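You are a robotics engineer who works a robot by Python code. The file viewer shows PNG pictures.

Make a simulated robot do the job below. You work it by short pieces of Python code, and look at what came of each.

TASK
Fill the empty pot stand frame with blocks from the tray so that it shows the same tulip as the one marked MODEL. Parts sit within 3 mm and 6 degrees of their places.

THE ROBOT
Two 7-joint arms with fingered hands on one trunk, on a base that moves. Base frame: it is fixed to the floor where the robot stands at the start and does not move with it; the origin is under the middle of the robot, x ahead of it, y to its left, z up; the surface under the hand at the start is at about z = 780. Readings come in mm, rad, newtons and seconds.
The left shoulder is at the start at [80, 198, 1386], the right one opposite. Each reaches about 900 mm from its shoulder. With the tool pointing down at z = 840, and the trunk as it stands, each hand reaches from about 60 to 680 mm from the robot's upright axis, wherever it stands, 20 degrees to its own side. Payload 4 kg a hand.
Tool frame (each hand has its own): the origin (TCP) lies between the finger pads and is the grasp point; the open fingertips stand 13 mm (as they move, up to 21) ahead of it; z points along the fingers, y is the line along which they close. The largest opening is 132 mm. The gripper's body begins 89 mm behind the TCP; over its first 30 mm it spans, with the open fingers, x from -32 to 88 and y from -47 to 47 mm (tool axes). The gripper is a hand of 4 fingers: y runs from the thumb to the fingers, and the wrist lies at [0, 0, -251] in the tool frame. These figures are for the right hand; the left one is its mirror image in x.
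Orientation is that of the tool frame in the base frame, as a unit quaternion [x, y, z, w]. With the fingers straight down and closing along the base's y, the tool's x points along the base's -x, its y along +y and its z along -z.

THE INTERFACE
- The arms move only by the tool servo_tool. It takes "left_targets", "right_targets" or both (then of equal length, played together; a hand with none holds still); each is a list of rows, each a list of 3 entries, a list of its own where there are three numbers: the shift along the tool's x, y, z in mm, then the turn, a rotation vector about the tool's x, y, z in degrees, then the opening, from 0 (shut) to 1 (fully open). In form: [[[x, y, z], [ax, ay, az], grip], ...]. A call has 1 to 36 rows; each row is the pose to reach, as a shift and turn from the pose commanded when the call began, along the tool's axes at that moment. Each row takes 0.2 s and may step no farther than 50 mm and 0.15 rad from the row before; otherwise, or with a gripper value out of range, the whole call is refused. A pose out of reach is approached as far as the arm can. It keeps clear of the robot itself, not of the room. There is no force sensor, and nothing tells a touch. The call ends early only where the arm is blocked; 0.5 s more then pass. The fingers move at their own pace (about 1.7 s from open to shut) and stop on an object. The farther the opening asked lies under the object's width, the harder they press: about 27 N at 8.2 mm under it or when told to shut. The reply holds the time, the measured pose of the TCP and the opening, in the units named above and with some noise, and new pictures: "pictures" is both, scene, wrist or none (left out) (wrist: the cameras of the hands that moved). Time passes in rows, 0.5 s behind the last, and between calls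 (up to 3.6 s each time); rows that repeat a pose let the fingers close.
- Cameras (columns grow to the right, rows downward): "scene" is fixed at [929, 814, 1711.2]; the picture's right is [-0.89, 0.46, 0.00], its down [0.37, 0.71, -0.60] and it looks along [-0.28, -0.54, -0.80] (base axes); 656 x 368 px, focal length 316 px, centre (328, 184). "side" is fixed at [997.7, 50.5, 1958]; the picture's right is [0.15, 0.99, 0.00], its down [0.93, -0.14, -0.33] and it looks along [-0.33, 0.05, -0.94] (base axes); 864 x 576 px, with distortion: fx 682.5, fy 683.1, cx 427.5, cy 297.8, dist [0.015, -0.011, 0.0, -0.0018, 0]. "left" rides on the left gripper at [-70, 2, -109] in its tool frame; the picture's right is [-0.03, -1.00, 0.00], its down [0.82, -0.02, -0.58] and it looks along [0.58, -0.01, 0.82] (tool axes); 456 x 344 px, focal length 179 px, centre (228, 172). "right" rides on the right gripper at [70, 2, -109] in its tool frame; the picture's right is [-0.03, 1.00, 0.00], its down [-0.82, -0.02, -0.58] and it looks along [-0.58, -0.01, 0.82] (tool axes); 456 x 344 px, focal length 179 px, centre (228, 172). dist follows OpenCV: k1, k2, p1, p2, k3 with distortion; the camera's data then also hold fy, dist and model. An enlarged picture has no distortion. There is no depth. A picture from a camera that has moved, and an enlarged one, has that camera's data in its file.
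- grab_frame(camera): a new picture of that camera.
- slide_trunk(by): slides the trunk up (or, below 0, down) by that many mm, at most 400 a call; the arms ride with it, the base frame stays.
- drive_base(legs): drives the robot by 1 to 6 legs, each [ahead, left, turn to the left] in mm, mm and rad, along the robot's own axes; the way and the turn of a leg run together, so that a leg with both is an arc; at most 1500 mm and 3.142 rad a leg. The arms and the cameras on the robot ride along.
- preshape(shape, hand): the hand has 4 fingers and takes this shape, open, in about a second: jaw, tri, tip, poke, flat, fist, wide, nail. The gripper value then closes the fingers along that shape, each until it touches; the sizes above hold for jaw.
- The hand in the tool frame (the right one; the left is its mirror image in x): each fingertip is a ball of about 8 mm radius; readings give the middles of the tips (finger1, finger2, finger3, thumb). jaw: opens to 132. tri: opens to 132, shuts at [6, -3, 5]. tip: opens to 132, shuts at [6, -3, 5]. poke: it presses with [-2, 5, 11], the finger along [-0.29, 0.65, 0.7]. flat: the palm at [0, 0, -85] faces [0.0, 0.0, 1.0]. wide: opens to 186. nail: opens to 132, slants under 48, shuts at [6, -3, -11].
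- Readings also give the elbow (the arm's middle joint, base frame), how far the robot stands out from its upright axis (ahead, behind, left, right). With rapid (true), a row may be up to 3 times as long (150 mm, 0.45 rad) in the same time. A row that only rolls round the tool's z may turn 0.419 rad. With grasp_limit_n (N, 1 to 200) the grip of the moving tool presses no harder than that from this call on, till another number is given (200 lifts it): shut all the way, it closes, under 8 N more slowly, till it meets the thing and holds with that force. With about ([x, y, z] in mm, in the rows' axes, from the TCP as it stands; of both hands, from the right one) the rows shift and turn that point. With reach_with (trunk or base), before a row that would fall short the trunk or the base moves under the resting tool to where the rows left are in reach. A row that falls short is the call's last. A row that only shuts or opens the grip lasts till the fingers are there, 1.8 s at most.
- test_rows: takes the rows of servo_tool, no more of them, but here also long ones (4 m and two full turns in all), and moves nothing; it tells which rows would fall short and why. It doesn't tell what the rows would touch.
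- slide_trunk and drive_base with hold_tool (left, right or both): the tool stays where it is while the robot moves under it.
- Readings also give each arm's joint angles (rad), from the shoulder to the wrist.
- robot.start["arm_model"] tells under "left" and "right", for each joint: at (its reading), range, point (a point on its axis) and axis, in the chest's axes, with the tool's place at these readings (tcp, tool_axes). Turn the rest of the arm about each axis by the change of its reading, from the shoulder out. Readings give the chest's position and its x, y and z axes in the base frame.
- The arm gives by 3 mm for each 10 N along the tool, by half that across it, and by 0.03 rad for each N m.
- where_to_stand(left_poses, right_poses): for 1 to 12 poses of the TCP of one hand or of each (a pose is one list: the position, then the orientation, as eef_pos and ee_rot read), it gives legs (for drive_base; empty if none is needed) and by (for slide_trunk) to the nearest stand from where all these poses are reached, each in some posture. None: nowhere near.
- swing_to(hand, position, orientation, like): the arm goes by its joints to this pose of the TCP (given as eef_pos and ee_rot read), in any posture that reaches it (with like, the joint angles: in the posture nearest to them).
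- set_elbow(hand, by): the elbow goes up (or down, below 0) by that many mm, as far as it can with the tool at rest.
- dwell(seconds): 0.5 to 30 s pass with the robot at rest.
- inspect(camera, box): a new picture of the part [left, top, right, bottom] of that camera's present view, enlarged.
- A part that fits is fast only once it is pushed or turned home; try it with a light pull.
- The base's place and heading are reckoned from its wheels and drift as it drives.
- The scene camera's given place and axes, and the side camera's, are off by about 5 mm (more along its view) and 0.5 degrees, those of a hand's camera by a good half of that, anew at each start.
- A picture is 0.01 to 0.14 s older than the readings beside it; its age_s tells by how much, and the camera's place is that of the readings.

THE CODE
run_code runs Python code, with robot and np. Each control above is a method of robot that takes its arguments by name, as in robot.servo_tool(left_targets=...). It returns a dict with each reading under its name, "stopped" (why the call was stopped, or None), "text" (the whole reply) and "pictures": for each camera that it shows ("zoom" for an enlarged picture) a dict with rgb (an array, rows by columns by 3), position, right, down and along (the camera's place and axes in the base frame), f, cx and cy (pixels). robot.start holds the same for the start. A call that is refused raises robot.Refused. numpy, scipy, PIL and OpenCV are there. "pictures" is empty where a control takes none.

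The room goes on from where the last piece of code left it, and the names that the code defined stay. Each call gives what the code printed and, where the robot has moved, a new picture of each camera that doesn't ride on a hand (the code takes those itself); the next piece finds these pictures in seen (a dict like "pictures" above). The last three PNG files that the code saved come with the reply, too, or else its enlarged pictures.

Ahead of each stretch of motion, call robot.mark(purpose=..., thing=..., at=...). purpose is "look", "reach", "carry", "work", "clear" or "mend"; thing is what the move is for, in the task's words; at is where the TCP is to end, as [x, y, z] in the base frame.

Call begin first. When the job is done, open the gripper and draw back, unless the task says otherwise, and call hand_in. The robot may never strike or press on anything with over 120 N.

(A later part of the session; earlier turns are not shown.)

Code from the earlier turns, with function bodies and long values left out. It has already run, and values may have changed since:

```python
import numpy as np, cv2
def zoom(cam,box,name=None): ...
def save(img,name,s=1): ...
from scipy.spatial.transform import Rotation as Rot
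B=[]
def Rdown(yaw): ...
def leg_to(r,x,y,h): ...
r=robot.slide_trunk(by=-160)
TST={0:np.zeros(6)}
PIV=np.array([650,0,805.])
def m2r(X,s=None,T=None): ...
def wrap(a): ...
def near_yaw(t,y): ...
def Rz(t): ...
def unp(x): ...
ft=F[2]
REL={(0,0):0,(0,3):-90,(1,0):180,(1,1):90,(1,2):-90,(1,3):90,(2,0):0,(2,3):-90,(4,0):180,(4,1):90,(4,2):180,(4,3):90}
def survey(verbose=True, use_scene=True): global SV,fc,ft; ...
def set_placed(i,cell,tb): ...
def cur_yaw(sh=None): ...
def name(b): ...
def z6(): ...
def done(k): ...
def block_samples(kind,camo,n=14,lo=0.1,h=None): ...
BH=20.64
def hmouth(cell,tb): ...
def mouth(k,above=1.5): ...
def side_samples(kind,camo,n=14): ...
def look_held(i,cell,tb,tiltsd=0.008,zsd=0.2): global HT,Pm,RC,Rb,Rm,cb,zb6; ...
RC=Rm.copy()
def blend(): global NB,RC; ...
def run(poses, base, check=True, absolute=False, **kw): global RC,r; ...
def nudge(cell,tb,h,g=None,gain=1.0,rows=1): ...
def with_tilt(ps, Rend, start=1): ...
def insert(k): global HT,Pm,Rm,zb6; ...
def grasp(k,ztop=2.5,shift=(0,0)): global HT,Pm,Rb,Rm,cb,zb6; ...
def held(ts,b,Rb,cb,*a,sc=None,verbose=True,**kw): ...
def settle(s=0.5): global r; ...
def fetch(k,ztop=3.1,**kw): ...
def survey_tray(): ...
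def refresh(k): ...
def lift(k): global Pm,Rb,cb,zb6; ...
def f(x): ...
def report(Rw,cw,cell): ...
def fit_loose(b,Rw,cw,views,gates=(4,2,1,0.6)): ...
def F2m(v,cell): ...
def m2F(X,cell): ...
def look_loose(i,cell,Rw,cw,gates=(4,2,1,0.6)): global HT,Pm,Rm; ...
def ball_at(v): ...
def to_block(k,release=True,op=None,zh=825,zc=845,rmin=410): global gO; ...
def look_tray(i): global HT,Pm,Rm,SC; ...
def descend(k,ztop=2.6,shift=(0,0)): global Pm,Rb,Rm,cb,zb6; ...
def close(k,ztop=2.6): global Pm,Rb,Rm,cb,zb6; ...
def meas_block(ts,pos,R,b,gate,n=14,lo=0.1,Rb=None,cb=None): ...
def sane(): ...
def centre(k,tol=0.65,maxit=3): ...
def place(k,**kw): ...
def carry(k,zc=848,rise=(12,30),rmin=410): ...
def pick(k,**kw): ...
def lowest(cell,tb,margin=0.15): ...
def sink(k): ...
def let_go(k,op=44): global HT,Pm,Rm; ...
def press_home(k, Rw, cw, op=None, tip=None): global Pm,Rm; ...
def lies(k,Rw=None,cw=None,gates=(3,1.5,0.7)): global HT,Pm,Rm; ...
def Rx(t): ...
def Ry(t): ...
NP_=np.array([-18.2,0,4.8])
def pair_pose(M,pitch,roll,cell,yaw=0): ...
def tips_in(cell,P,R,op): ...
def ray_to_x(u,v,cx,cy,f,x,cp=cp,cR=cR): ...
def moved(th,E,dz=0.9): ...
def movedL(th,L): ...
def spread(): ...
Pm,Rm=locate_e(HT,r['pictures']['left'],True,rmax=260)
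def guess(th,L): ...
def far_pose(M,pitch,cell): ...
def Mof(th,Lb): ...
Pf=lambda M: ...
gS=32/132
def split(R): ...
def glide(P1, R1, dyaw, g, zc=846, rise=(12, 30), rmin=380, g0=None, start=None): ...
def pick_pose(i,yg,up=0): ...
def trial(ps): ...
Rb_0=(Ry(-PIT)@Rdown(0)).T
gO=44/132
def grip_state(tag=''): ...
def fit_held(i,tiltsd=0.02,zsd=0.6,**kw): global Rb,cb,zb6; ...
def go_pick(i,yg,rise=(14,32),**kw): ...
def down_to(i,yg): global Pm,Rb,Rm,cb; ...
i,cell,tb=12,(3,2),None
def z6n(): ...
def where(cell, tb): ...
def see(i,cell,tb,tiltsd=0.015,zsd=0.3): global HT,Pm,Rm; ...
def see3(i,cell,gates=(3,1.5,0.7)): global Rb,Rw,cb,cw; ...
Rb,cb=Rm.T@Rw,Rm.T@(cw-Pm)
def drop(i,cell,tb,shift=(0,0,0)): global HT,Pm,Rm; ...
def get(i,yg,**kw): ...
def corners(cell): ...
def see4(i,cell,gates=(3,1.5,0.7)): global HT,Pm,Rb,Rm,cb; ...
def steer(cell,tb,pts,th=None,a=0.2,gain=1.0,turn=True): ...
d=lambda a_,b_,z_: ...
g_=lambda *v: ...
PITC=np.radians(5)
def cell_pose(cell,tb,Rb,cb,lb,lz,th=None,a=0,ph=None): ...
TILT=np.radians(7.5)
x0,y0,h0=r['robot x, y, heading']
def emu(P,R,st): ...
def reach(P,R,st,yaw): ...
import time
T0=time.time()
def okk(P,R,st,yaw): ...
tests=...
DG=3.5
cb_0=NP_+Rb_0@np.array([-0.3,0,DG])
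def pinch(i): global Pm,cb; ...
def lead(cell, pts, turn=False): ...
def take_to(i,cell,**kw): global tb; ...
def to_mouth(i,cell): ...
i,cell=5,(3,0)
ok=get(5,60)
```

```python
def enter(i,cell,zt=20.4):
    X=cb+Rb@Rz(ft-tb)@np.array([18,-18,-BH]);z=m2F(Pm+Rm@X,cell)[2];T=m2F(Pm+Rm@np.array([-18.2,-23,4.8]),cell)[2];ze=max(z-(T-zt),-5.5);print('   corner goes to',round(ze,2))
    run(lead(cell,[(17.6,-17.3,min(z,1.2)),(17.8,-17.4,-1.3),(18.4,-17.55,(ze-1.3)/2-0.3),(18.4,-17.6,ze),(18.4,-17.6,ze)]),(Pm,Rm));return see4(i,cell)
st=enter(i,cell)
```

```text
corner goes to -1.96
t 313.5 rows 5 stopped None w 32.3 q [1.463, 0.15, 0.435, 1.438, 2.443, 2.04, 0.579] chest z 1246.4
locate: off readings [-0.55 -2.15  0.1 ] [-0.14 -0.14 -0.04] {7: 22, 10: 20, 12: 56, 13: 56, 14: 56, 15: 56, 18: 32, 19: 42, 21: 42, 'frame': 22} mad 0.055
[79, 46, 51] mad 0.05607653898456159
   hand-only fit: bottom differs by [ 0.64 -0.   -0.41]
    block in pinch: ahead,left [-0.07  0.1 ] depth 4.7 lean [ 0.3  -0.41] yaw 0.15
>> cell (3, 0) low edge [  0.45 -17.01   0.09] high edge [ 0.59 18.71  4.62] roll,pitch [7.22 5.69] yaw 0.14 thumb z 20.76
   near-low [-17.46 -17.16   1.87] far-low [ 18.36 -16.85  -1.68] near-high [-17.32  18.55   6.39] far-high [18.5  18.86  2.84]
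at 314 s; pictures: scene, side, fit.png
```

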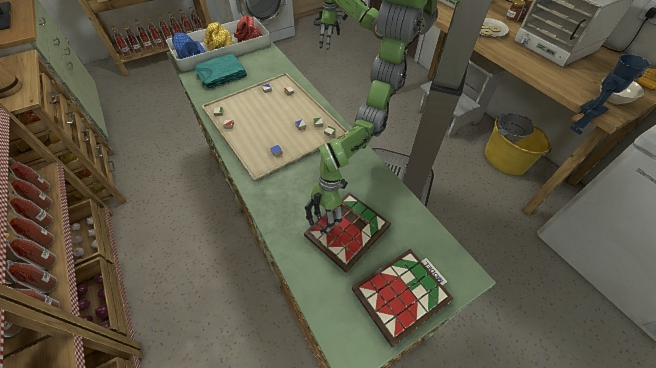

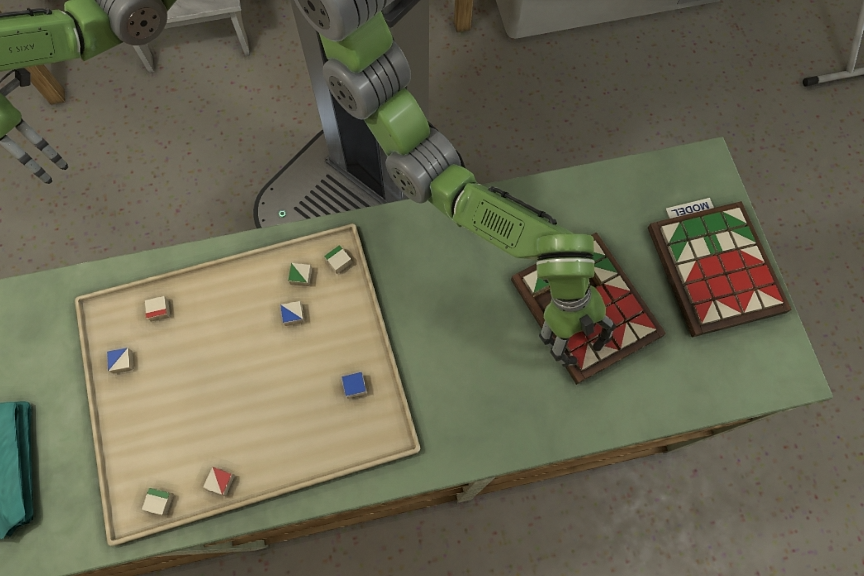

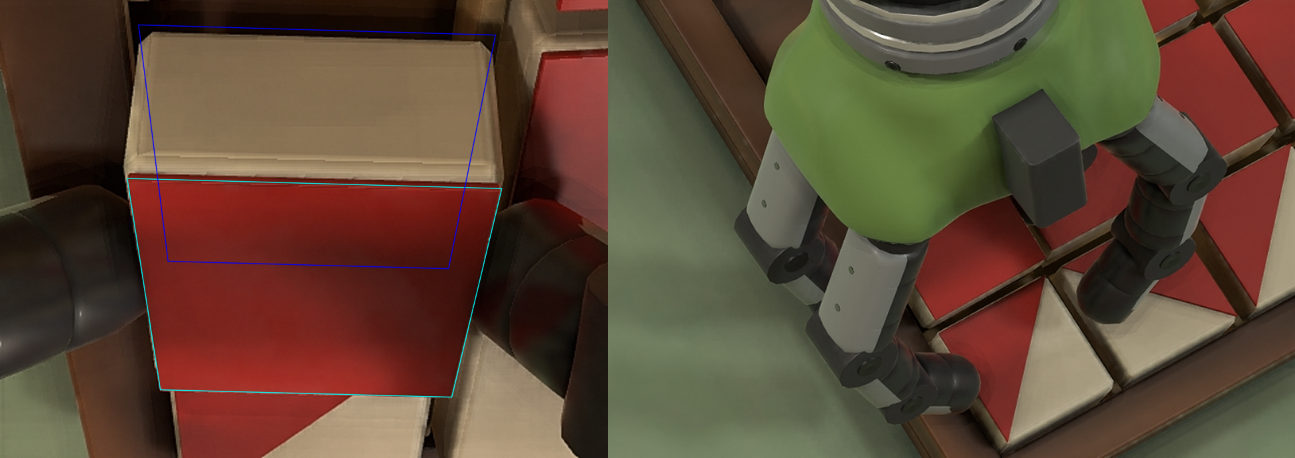

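```python
G=d(-0.15,-1.35,0.2);run([(G,Rm,gS),(G,Rm,gS)],(Pm,Rm));print(r['left_fingertips']);st=see4(i,cell)
```

```text
t 314.4 rows 2 stopped None w 31.6 q [1.459, 0.15, 0.436, 1.438, 2.443, 2.04, 0.581] chest z 1246.4
[[-18.3, 24.1, 4.2], [18.4, 24.2, 5.8], [18.0, -23.8, 5.1], [-19.4, -23.9, 4.8]]
locate: off readings [ 0.43 -3.49 -0.02] [-0.24 -0.25 -0.03] {7: 22, 10: 20, 12: 56, 13: 55, 14: 56, 15: 56, 18: 33, 19: 42, 21: 42, 'frame': 19} mad 0.055
[79, 46, 51] mad 0.05940197041060605
   hand-only fit: bottom differs by [ 0.63 -0.   -0.39]
    block in pinch: ahead,left [-0.19  0.08] depth 4.59 lean [0.54 0.02] yaw 0.52
>> cell (3, 0) low edge [  0.52 -18.29   0.35] high edge [ 0.41 17.45  4.65] roll,pitch [6.82 5.89] yaw 0.52 thumb z 21.03
   near-low [-17.39 -18.56   2.17] far-low [ 18.42 -18.02  -1.47] near-high [-17.49  17.18   6.47] far-high [18.32 17.73  2.83]
at 315 s; pictures: scene, side, fit.png
```

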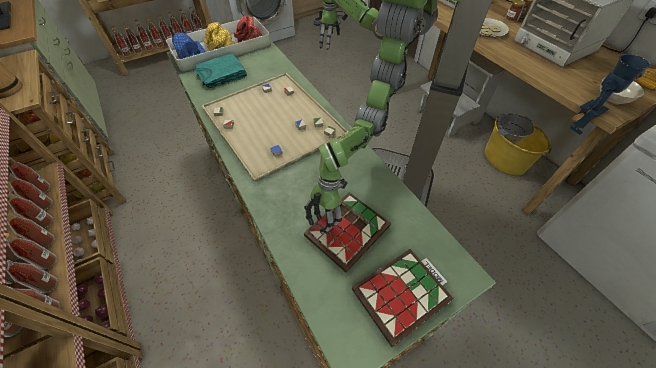

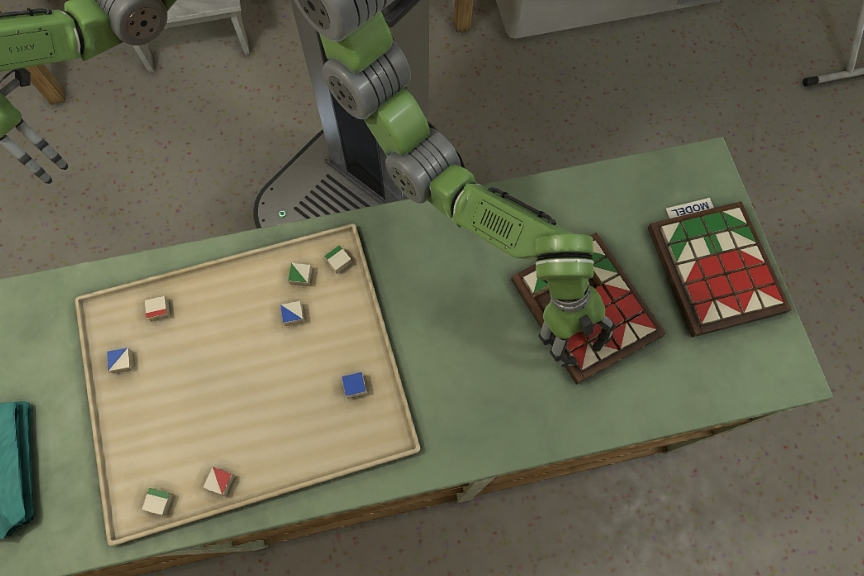

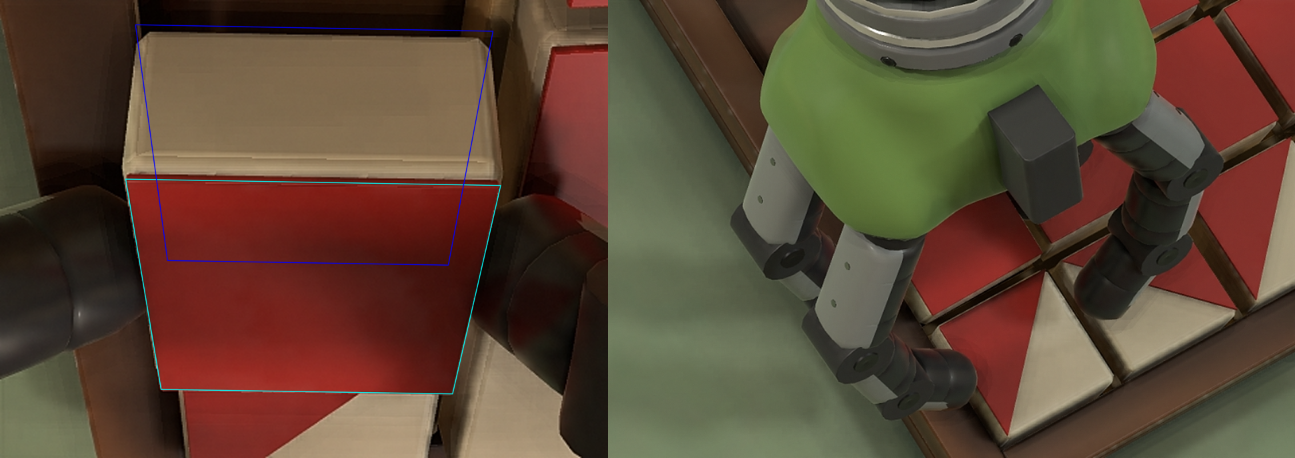

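```python
ok,Rw,cw=drop(i,cell,tb)
```

```text
t 315.7 rows 1 stopped None w 45.7 q [1.459, 0.148, 0.435, 1.44, 2.443, 2.04, 0.583] chest z 1246.4
locate: off readings [-0.25 -2.2  -1.08] [-0.12 -0.16  0.02] {7: 32, 10: 18, 12: 56, 13: 56, 14: 56, 15: 56, 18: 37, 19: 42, 20: 11, 21: 42, 'frame': 15} mad 0.054
[84, 42, 54] mad 0.07596256493048607
turn in frame axes [15.85  0.    0.15]
top [ 17.82 -20.59   9.76]
top [-18.18 -20.68   9.75]
top [17.73 14.04 19.59]
top [-18.27  13.95  19.58]
bottom [ 17.81 -15.13  -9.48]
bottom [-18.19 -15.22  -9.49]
bottom [17.72 19.51  0.35]
bottom [-18.28  19.42   0.34]
tips [array([  2.14, -32.9 ,  13.48]), array([ 37.26, -33.48,  24.27]), array([36.93, 26.02, 32.07]), array([ 1.43, 27.85, 20.11])]
lies at [-0.23 -3.48  4.14] lean [  0.02 -15.65] False
at 316 s; pictures: scene, side, fit.png, sv.png, cv.png
```

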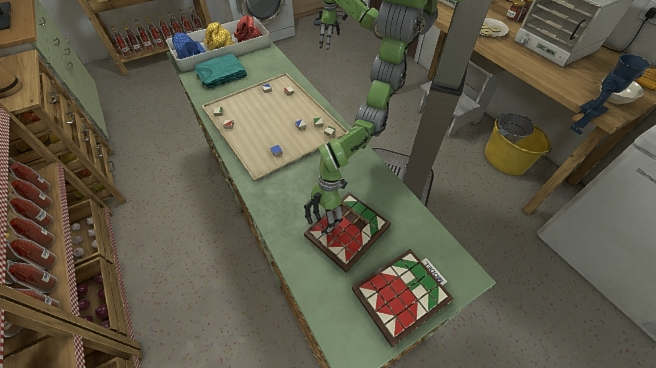

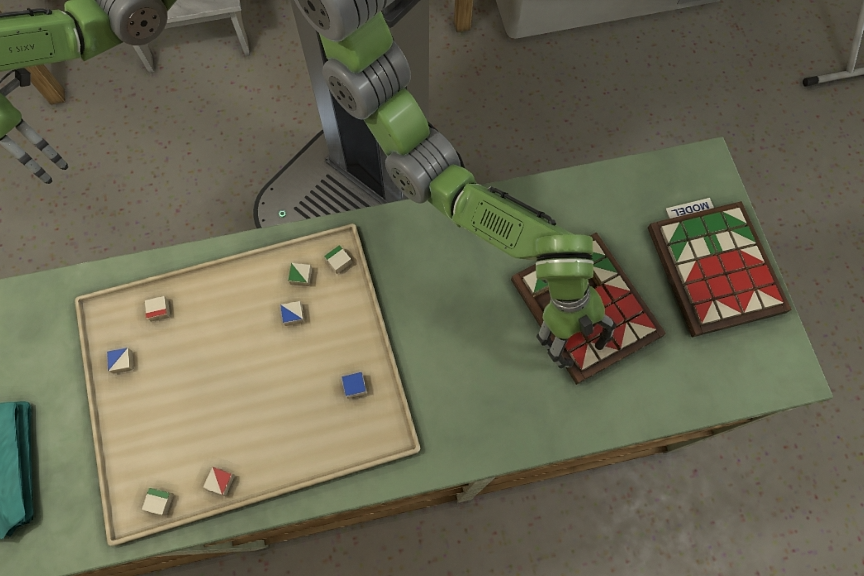

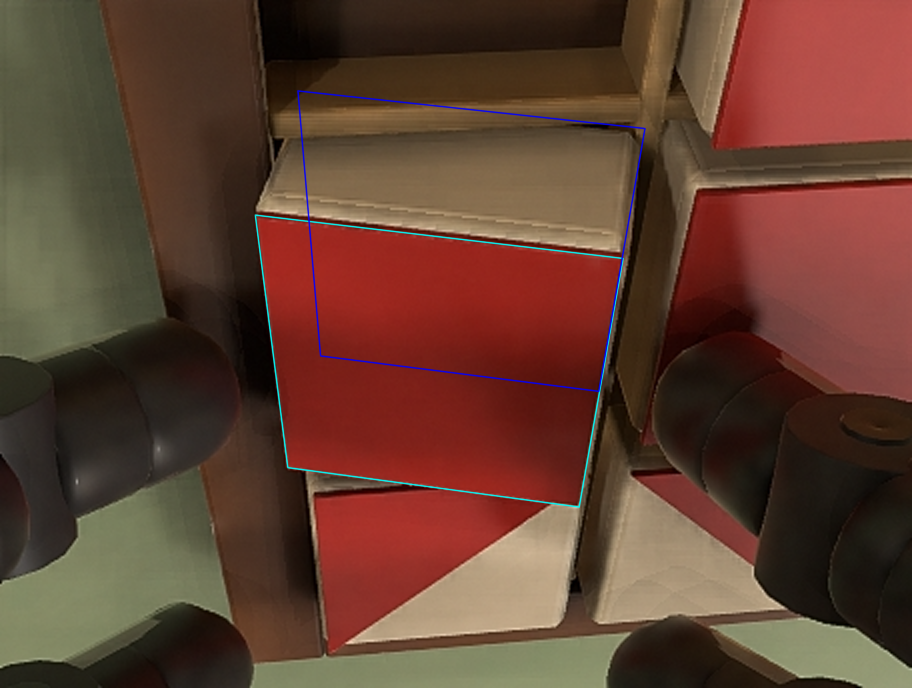

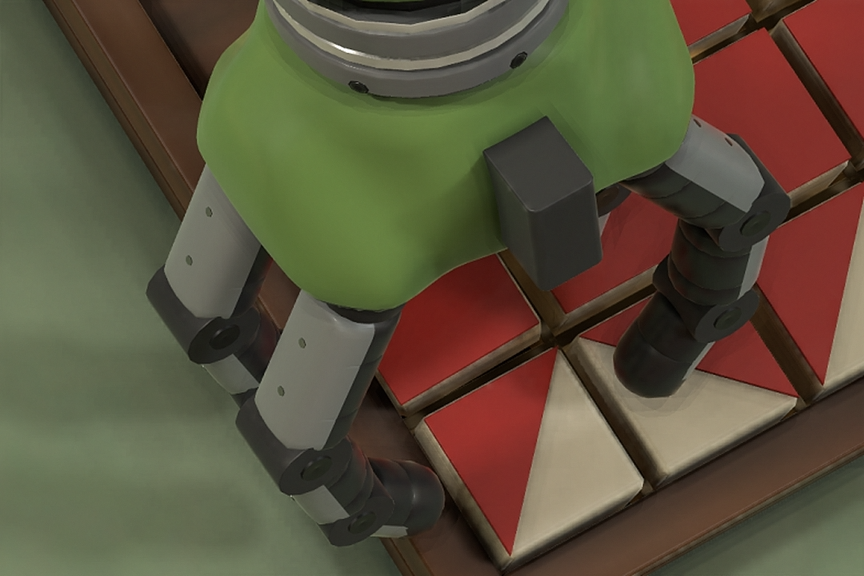

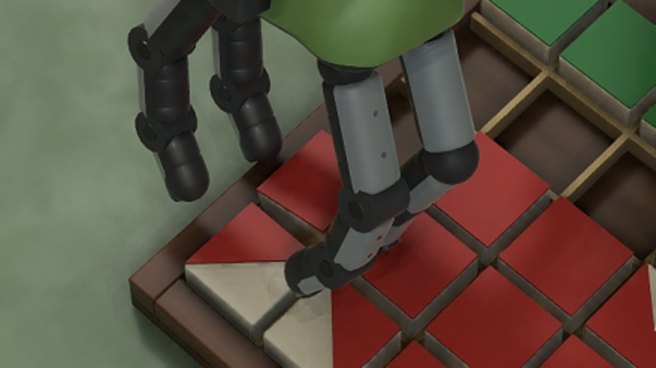

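```python
opM=60;TH=np.array([-18.2,-(opM/2+8),4.8]);gM=opM/132
def th_pose(C,pitch=4,roll=11):
    R=Rz(ft)@Rx(np.radians(roll))@Ry(-np.radians(pitch))@Rdown(0);return F2m(C,cell)-R@TH,R
ps=[(Pm+[0,0,5],Rm,gO)]+[(*th_pose(C,p_,ro),gM) for C,p_,ro in (((1,32,34),17,8),((0,22,35),11,9.5),((0,11,33.5),5,11),((0,8.8,31),4,11),((0,8.8,31),4,11))]
for P,R,g in ps: print(np.round(tips_in(cell,P,R,g*132),1).tolist())
robot.mark(purpose='mend',thing='red block wedged in its cell',at=[float(a) for a in m2r(ps[-1][0])])
run(ps,(Pm,Rm),check=False);survey(False);Rw,cw=look_loose(i,cell,Rw,cw,(2,1,0.6));print(m2F(Pm+Rm@TH,cell),r['left_fingertips'])
```

```text
[[2.0, -32.6, 18.5], [2.4, 27.0, 25.6], [36.3, -34.2, 30.6], [36.7, 25.3, 37.6]]
[[1.0, -43.3, 23.4], [1.0, 32.0, 34.0], [35.8, -44.7, 34.0], [35.8, 30.5, 44.5]]
[[-0.0, -53.0, 22.5], [-0.0, 22.0, 35.0], [35.7, -54.1, 29.3], [35.7, 20.9, 41.9]]
[[-0.0, -63.6, 19.0], [-0.0, 11.0, 33.5], [36.3, -64.2, 22.1], [36.3, 10.4, 36.6]]
[[0.0, -65.8, 16.5], [-0.0, 8.8, 31.0], [36.3, -66.3, 19.0], [36.3, 8.3, 33.5]]
[[0.0, -65.8, 16.5], [-0.0, 8.8, 31.0], [36.3, -66.3, 19.0], [36.3, 8.3, 33.5]]
t 317.2 rows 6 stopped None w 59.9 q [1.333, 0.307, 0.485, 1.162, 2.086, 2.34, 0.483] chest z 1246.4
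frame moved [0. 0.] 0.0 n 0
  placed 7 (4, 0) off [-0.33 -0.09] yaw -0.06 height -0.16 tilt [-1.07  0.75] [11, 29]
  placed 11 (0, 0) off [-0.49  0.24] yaw -0.38 height -1.6 tilt [ 0.63 -0.89] [0, 42]
  placed 14 (2, 1) off [0.13 0.24] yaw 0.12 height 0.21 tilt [ 0.32 -0.15] [0, 56]
  placed 18 (3, 1) off [-0.34 -0.03] yaw -0.01 height -0.14 tilt [-0.14 -0.07] [12, 56]
locate: off readings [ 0.24 -0.97 -0.62] [ 0.01 -0.25  0.02] {7: 37, 10: 20, 12: 56, 13: 51, 14: 56, 15: 56, 18: 39, 19: 42, 21: 42, 'frame': 29} mad 0.078
[79, 0, 29] mad 0.026966910368820263
turn in frame axes [15.32  0.23  0.01]
top [ 17.85 -20.59   9.7 ]
top [-18.15 -20.61   9.84]
top [17.86 14.13 19.21]
top [-18.14  14.11  19.36]
bottom [ 17.77 -15.3   -9.59]
bottom [-18.23 -15.33  -9.44]
bottom [17.78 19.42 -0.08]
bottom [-18.22  19.39   0.07]
tips [array([ -0.05, -64.33,  17.26]), array([ 36.77, -65.3 ,  19.45]), array([36.71,  9.36, 34.7 ]), array([-0.4 ,  9.32, 31.98])]
[ 0.57  9.15 32.33] [[-18.6, 37.0, 5.3], [18.3, 37.4, 5.7], [18.0, -38.8, 5.2], [-19.2, -38.1, 5.1]]
at 317 s; pictures: scene, side, fit.png, sv.png, cv.png
```

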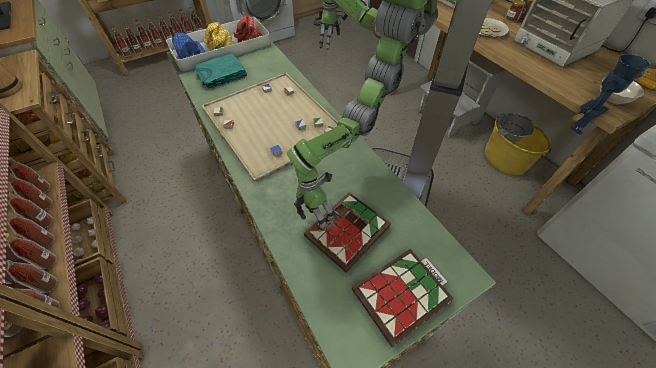

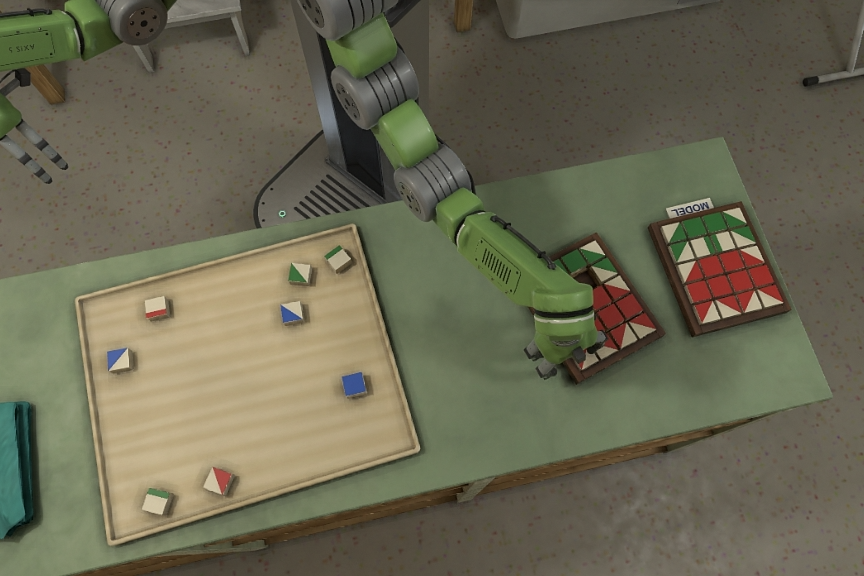

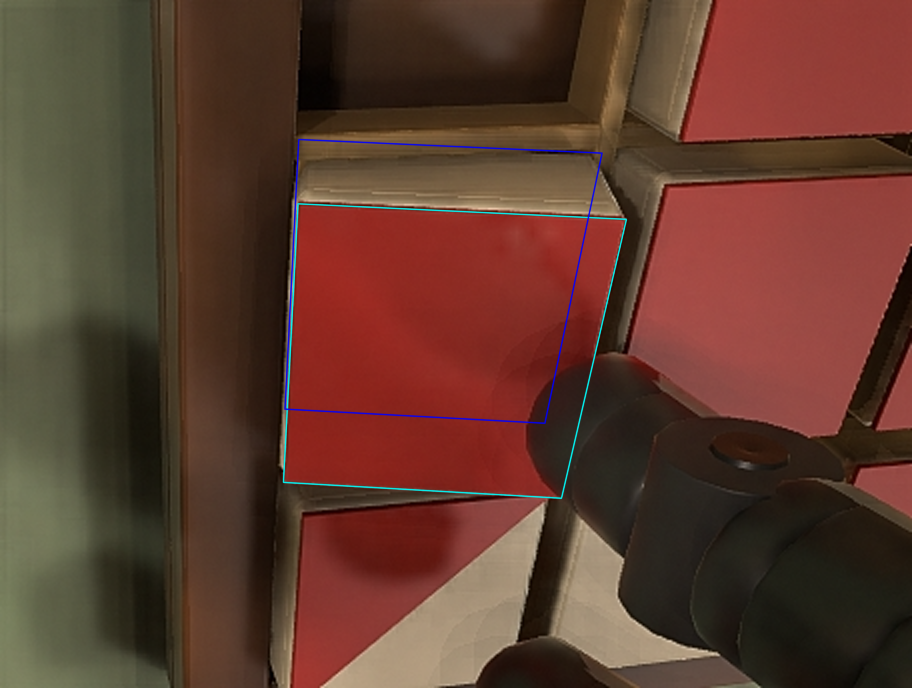

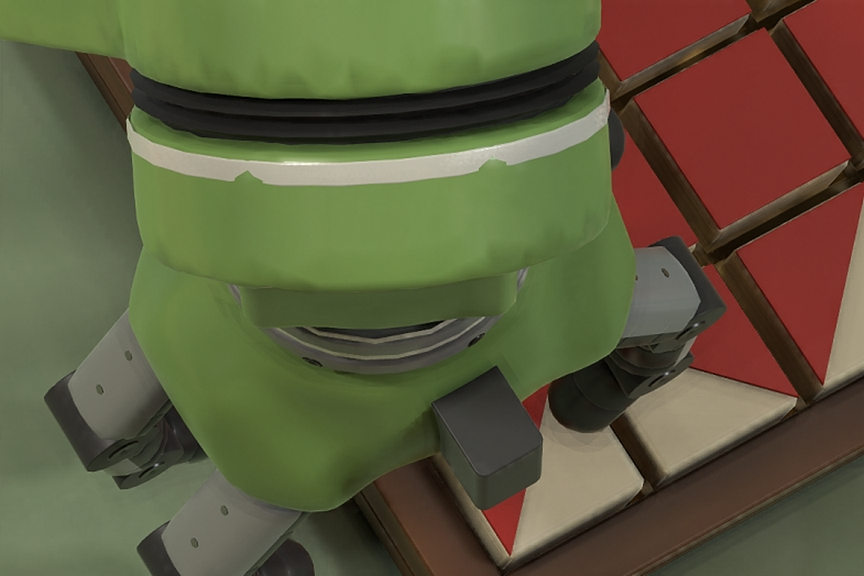

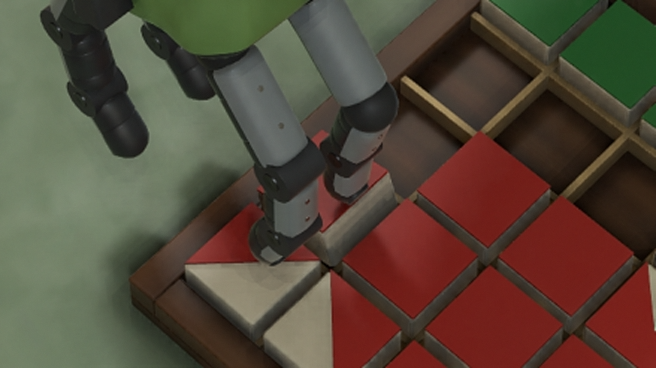

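```python
import inspect as _ins
Rw,cw=look_loose(i,cell,Rw,cw,(2,1,0.6))
print(r['text'][:1500])
```

```text
locate: off readings [ 0.25 -0.97 -0.62] [ 0.01 -0.24  0.02] {7: 37, 10: 20, 12: 56, 13: 52, 14: 56, 15: 56, 18: 39, 19: 42, 21: 41, 'frame': 30} mad 0.077
[79, 0, 29] mad 0.025832281716625147
turn in frame axes [15.34  0.24  0.02]
top [ 17.85 -20.58   9.69]
top [-18.15 -20.62   9.84]
top [17.86 14.13 19.22]
top [-18.14  14.1   19.37]
bottom [ 17.77 -15.29  -9.59]
bottom [-18.23 -15.33  -9.44]
bottom [17.77 19.43 -0.07]
bottom [-18.23  19.39   0.08]
tips [array([ -0.05, -64.32,  17.26]), array([ 36.78, -65.3 ,  19.44]), array([36.71,  9.36, 34.69]), array([-0.4 ,  9.32, 31.98])]
time: 317.2
left_eef_pos: [731.5, 328.7, 829.0]
left_ee_rot: [0.981, 0.164, 0.02, -0.102]
left_width: 59.9
left_shape: tip
left_fingertips: [[-18.6, 37.0, 5.3], [18.3, 37.4, 5.7], [18.0, -38.8, 5.2], [-19.2, -38.1, 5.1]]
left_joint angles: [1.333, 0.307, 0.485, 1.162, 2.086, 2.34, 0.483]
left_elbow: [468.1, 137.9, 995.4]
right_eef_pos: [219.7, -565.1, 873.6]
right_ee_rot: [0.41, 0.912, 0.001, -0.001]
right_width: 132.1
right_shape: jaw
right_fingertips: [[16.5, 74.1, 5.5], [-18.7, 73.9, 4.4], [-17.9, -73.4, 5.0], [17.6, -74.0, 5.0]]
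right_joint angles: [0.166, -0.195, 1.157, 1.093, 1.873, 2.833, 0.136]
right_elbow: [66.2, -321.8, 1016.4]
left joints allow a turn about the tool's z of: [3.665, -2.618]
trunk travel left (down, up): [-657.0, 183.0]
robot x, y, heading: [94.2, -27.8, -0.843]
stands out: [540.0, 275.0, 759.0, 348.0]
chest position: [94.8, -25.9, 1246.4]
chest axes: [[0.6644, -0.7474, -0.0013], [0.7474, 0.6644, -0.0011], [0.0017, -0.0002, 1.0]]
at 317 s; pictures: fit.png, sv.png, cv.png
```

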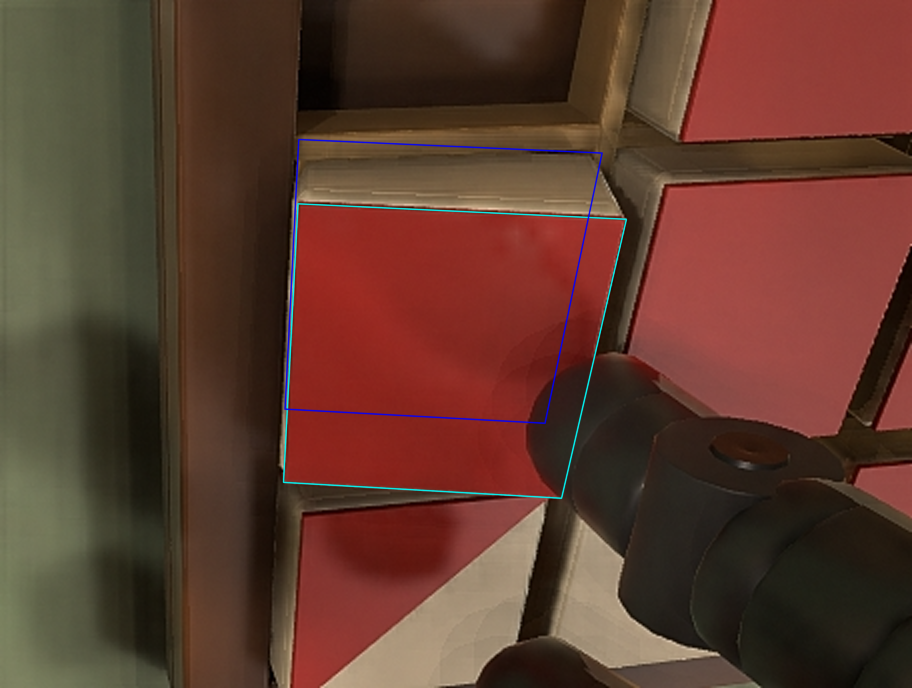

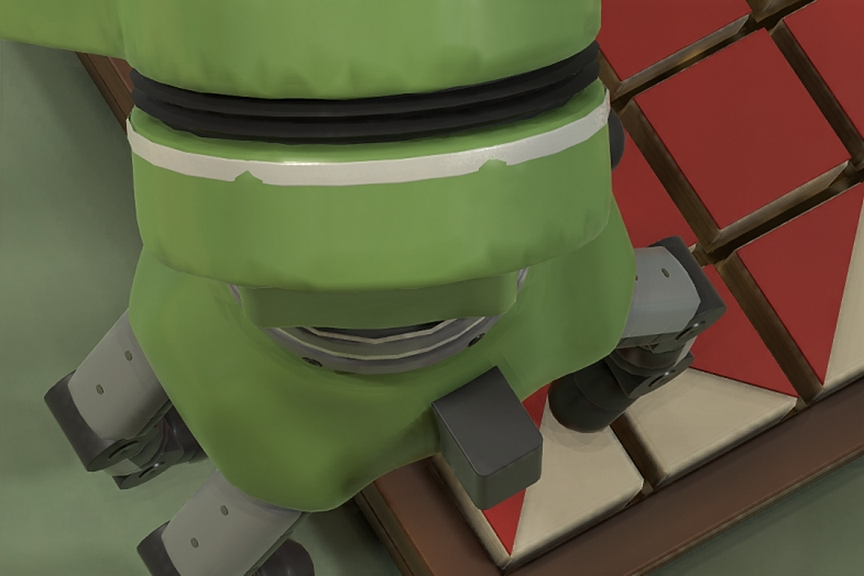

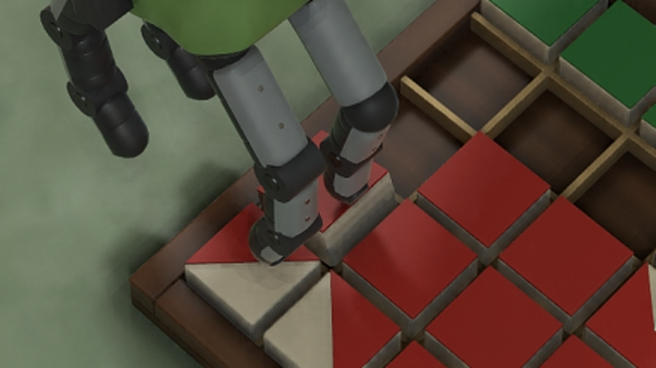

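```python
path=[(8.6,28.5),(8.8,25.4),(8.8,25.4),(11.5,26.4),(14.4,27.0),(16.5,27.3),(16.5,27.3)]
ps=[(*th_pose((0,b,z)),gM) for b,z in path]
robot.mark(purpose='mend',thing='wedged red block in the pot stand frame',at=[float(a) for a in m2r(ps[-1][0])])
run(ps,(Pm,Rm))
Q=Rz(ft)@Rx(np.radians(-13))@Rz(-ft);E=F2m((0,19.0,0),cell)
Rw0,cw0=Rw.copy(),cw.copy()
Rw,cw=look_loose(i,cell,Q@Rw0,E+Q@(cw0-E))
```

```text
t 318.7 rows 7 stopped None w 59.9 q [1.349, 0.325, 0.463, 1.147, 2.107, 2.318, 0.494] chest z 1246.4
locate: off readings [-1.35 -3.2   0.08] [ 0.02 -0.17  0.03] {7: 42, 10: 15, 12: 56, 13: 55, 14: 56, 15: 56, 18: 33, 19: 42, 20: 14, 21: 41, 'frame': 32} mad 0.08
[89, 0, 32] mad 0.042049145659402286
turn in frame axes [-0.19  0.22  0.48]
top [ 18.46 -18.    10.36]
top [-17.53 -18.31  10.5 ]
top [18.16 18.   10.24]
top [-17.84  17.69  10.38]
bottom [ 18.39 -18.07  -9.64]
bottom [-17.61 -18.37  -9.5 ]
bottom [18.09 17.93 -9.76]
bottom [-17.91  17.63  -9.62]
tips [array([ -0.57, -57.2 ,  11.36]), array([ 36.28, -57.85,  13.26]), array([35.71, 16.89, 28.09]), array([-1.15, 16.32, 24.62])]
at 319 s; pictures: scene, side, fit.png, sv.png, cv.png
```

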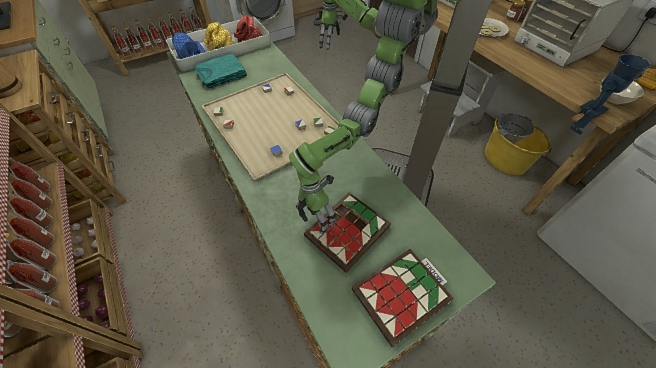

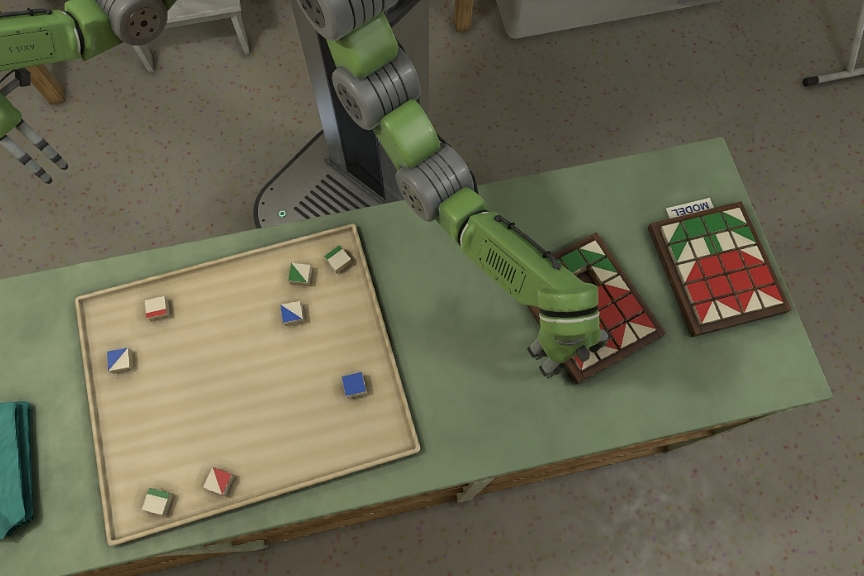

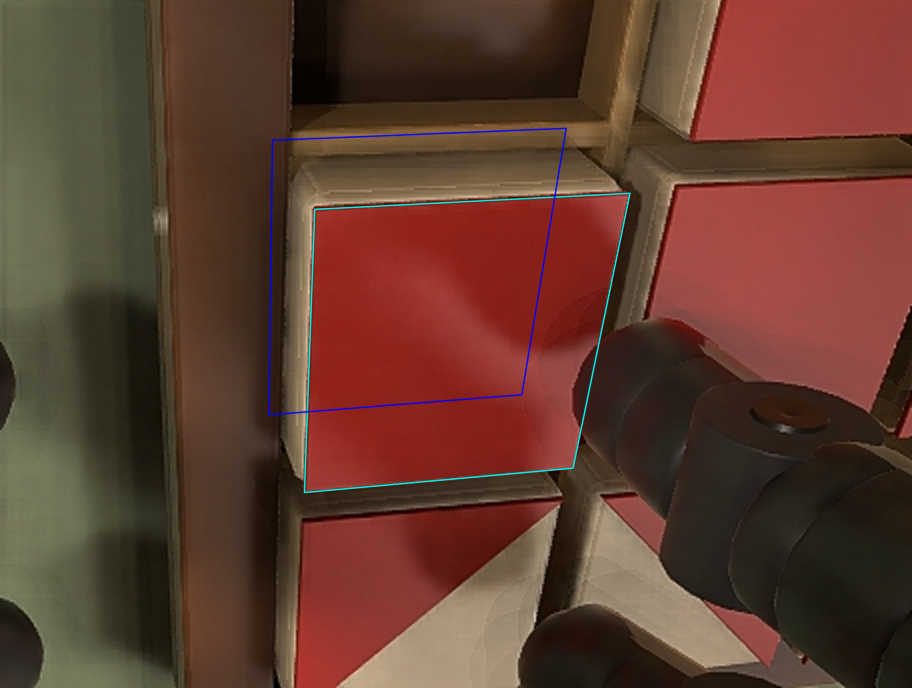

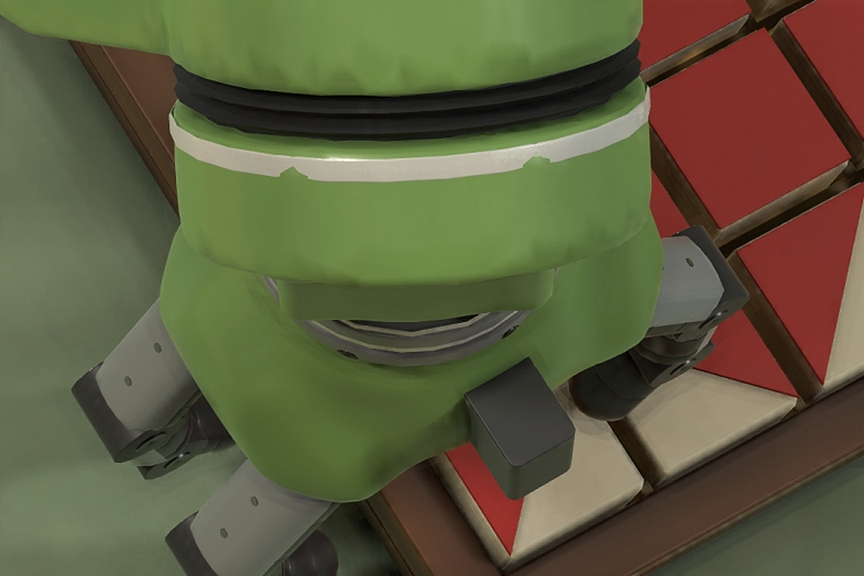

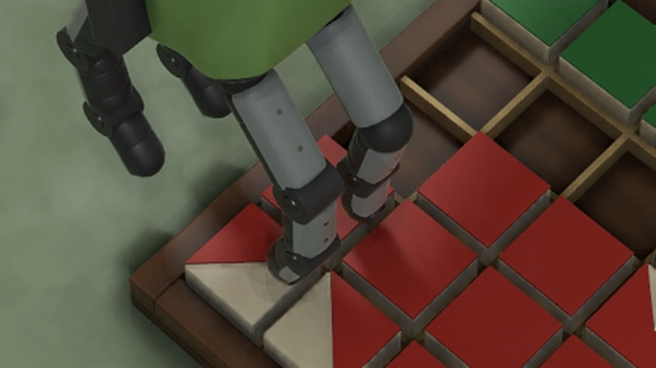

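```python
set_placed(i,cell,tb);B[i]['c']=cw[:2].copy();B[i]['t']=split(Rw)[1]
print({k:(b['kind'],b.get('col'),b['where'],np.round(b['c'],1),round(np.degrees(b['t']),1)) for k,b in (B.items() if isinstance(B,dict) else enumerate(B)) if b['where']=='tray'})
print(REL);print(TST,PIV)
```

```text
{0: ('stripe', 'R', 'tray', array([ 539. , -368.8]), np.float64(5.6)), 2: ('diag', 'G', 'tray', array([ 511.7, -112.1]), np.float64(-104.5)), 4: ('diag', 'B', 'tray', array([ 583.6, -132.4]), np.float64(-87.1)), 6: ('stripe', 'G', 'tray', array([492.7, -41.1]), np.float64(-149.5)), 9: ('diag', 'B', 'tray', array([ 625.5, -433.2]), np.float64(-177.3)), 17: ('full', 'B', 'tray', array([729.3, -38.8]), np.float64(5.4)), 22: ('stripe', 'G', 'tray', array([ 871.1, -374.3]), np.float64(157.7)), 23: ('diag', 'R', 'tray', array([ 854.2, -275.2]), np.float64(61.2))}
{(0, 0): 0, (0, 3): -90, (1, 0): 180, (1, 1): 90, (1, 2): -90, (1, 3): 90, (2, 0): 0, (2, 3): -90, (4, 0): 180, (4, 1): 90, (4, 2): 180, (4, 3): 90}
{0: array([-2.99,  0.67,  1.01, -0.  , -0.  , -0.  ])} [650.   0. 805.]
at 319 s; pictures: none, as the robot has not moved
```

```python
survey_tray()
z1=zoom('side',[640,190,800,340]);z2=zoom('side',[270,220,390,330]);z3=zoom('side',[120,440,260,540])
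save(z1,'m');save(z2,'t1');save(z3,'t2')
print(x0,y0,h0)
def test_stand(st):
    out=[]
    for k,yg,c in ((6,-59.5,(1,2)),(22,68,(1,1)),(2,75.5,(1,0)),(23,61,(2,0))):
        yg=near_yaw(B[k]['t'],np.radians(yg));P,R=pick_pose(k,yg);a=reach(P,R,st,yg)
        tb_=ft+np.radians(REL[c]);print('  ',k,'cell',c,'block turn',round(np.degrees(wrap(tb_-B[k]['t'])),1),'hand turn',round(np.degrees(wrap(ft-yg)),1))
        P,R=cell_pose(c,ft,Rb_0,cb_0,-17,0);b_=reach(P,R,st,ft);out.append((k,a,b_))
    return out
print(test_stand((109,-275,np.radians(-38),0)))
```

```text
94.2 -27.8 -0.843
   6 cell (1, 2) block turn 79.4 hand turn 79.4
   22 cell (1, 1) block turn -47.8 hand turn -47.8
   2 cell (1, 0) block turn -55.7 hand turn -55.7
   23 cell (2, 0) block turn -41.3 hand turn -41.3
[(6, 'ok', 'ok'), (22, 'ok', 'ok'), (2, 'ok', 'ok'), (23, 'ok', 'ok')]
at 319 s; pictures: scene, side, m.png, t1.png, t2.png
```

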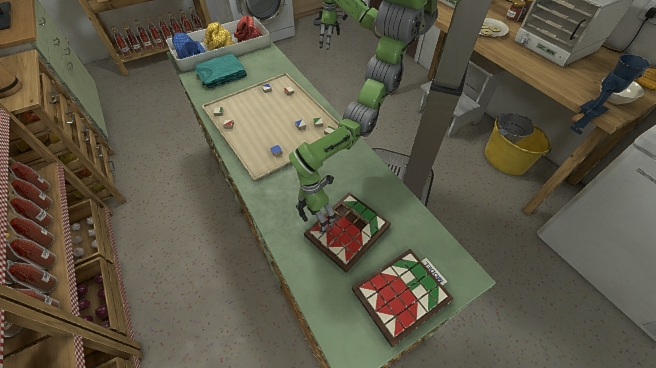

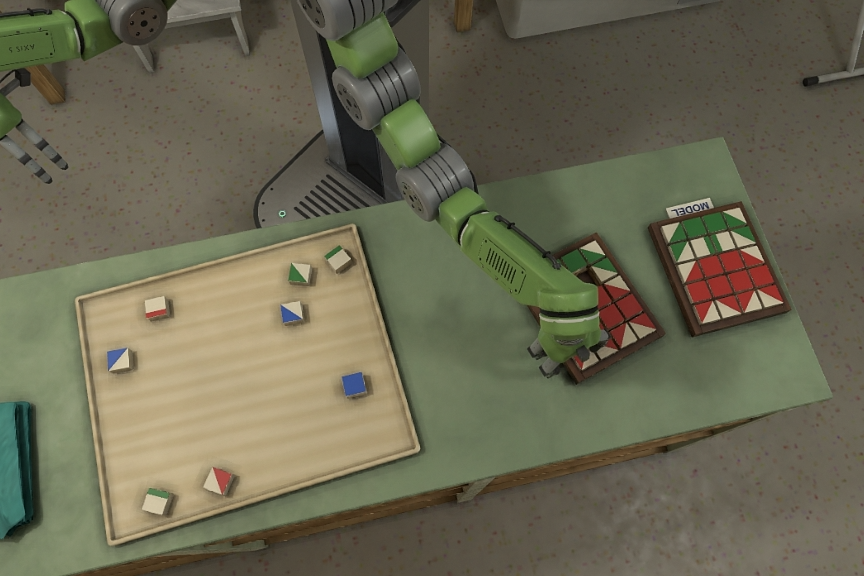

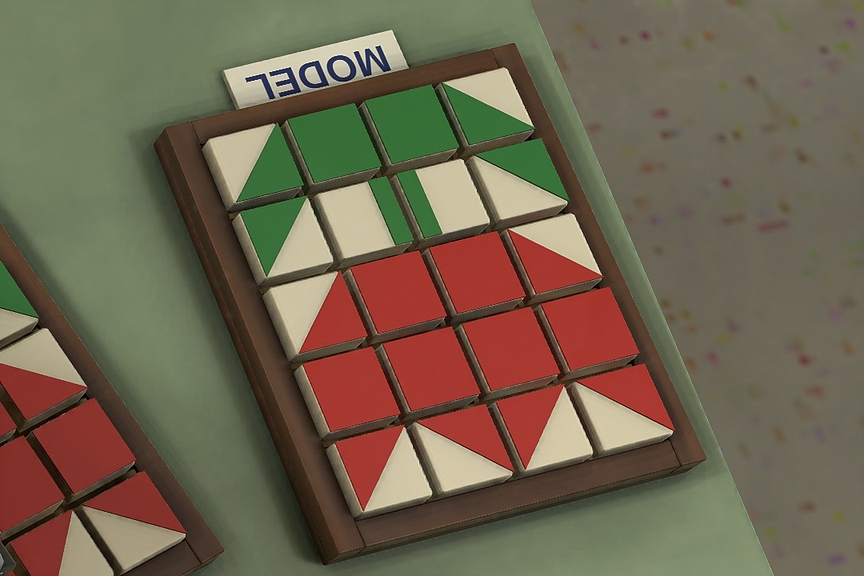

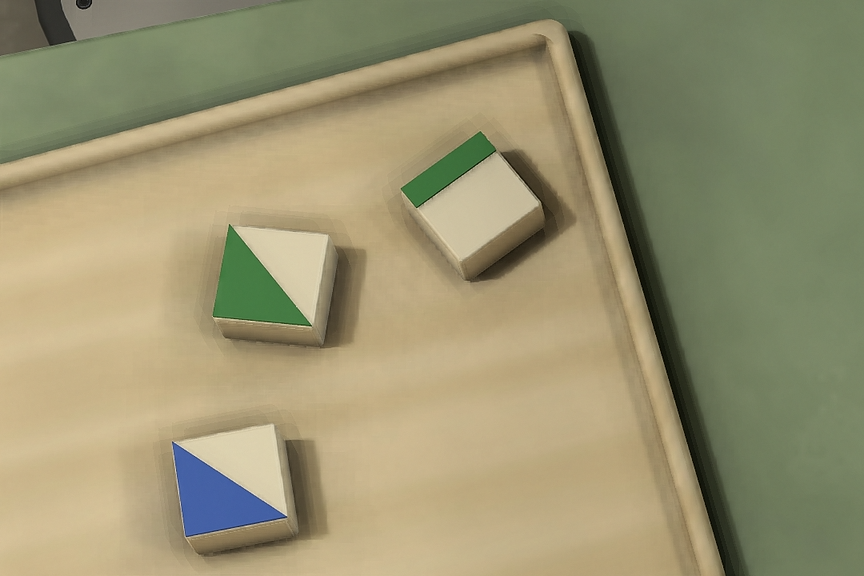

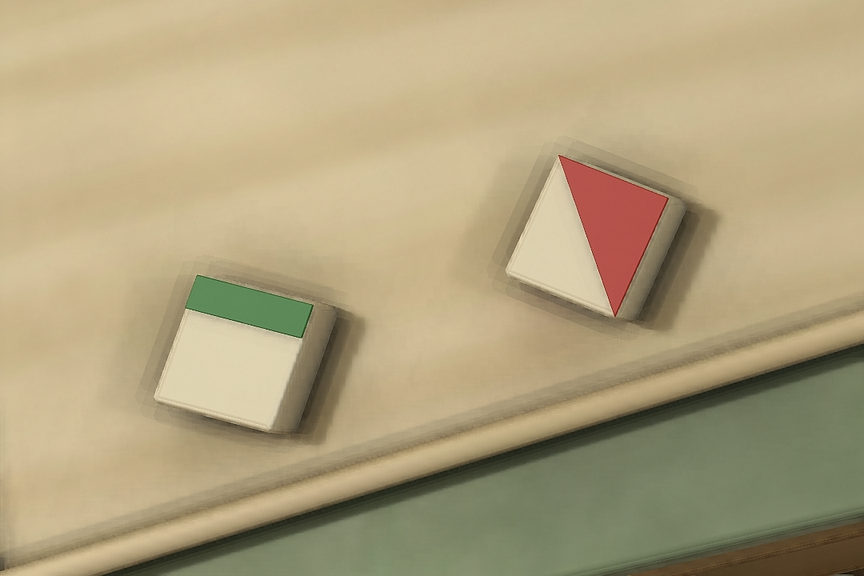

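```python
Pm=Pm+0  # located pose
R1=Rz(ft)@Rb_0.T
rv=Rot.from_matrix(R1@RC.T).as_rotvec();print(np.degrees(rv))
A=Pm+RC@NP_
ps=[]
for u,dz,dxy in ((0,12,0),(0.3,30,6),(0.62,42,16)):
    R=Rot.from_rotvec(rv*u).as_matrix()@RC;ps.append((A+[-0.5*dxy,-0.85*dxy,dz]-R@NP_,R,gM+(gO-gM)*min(1,u*2)))
robot.mark(purpose='clear',thing='pot stand frame',at=[float(a) for a in m2r(ps[-1][0])])
run(ps,(Pm,Rm),absolute=True)
leg=leg_to(r,109,-275,np.radians(-38));print(leg)
hprev=r['robot x, y, heading'][2]
robot.mark(purpose='reach',thing='green stem block in the tray',at=[float(a) for a in m2r(pick_pose(6,np.radians(-59.5))[0])])
r=robot.drive_base(legs=[leg]);print(r['text'])
```

```text
[ -2.9  -23.43  -2.19]
t 320.4 rows 3 stopped None w 44.4 q [1.422, 0.115, 0.572, 1.464, 2.278, 2.334, 0.471] chest z 1246.4
[180.103239762895, -170.45568027953266, 0.1797748842421547]
time: 322.7
left_eef_pos: [660.9, 177.8, 871.3]
left_ee_rot: [0.956, 0.251, 0.134, -0.075]
left_width: 44.4
left_shape: tip
left_fingertips: [[-16.6, 30.4, 4.1], [17.8, 30.6, 4.3], [18.4, -30.4, 4.2], [-19.5, -29.6, 5.6]]
left_joint angles: [1.421, 0.115, 0.572, 1.464, 2.276, 2.334, 0.471]
left_elbow: [405.5, -62.6, 974.4]
right_eef_pos: [322.2, -783.0, 872.8]
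right_ee_rot: [0.329, 0.944, 0.0, -0.002]
right_width: 132.1
right_shape: jaw
right_fingertips: [[16.5, 74.1, 5.5], [-18.7, 73.9, 4.4], [-17.9, -73.4, 5.0], [17.6, -74.0, 5.0]]
right_joint angles: [0.166, -0.192, 1.155, 1.091, 1.873, 2.833, 0.136]
right_elbow: [130.9, -568.2, 1015.2]
trunk travel left (down, up): [-657.0, 183.0]
robot x, y, heading: [101.7, -268.7, -0.675]
stands out: [541.0, 275.0, 740.0, 348.0]
chest position: [106.9, -271.0, 1247.3]
chest axes: [[0.7825, -0.6226, -0.0022], [0.6226, 0.7825, -0.0003], [0.0019, -0.0011, 1.0]]
at 323 s; pictures: scene, side
```

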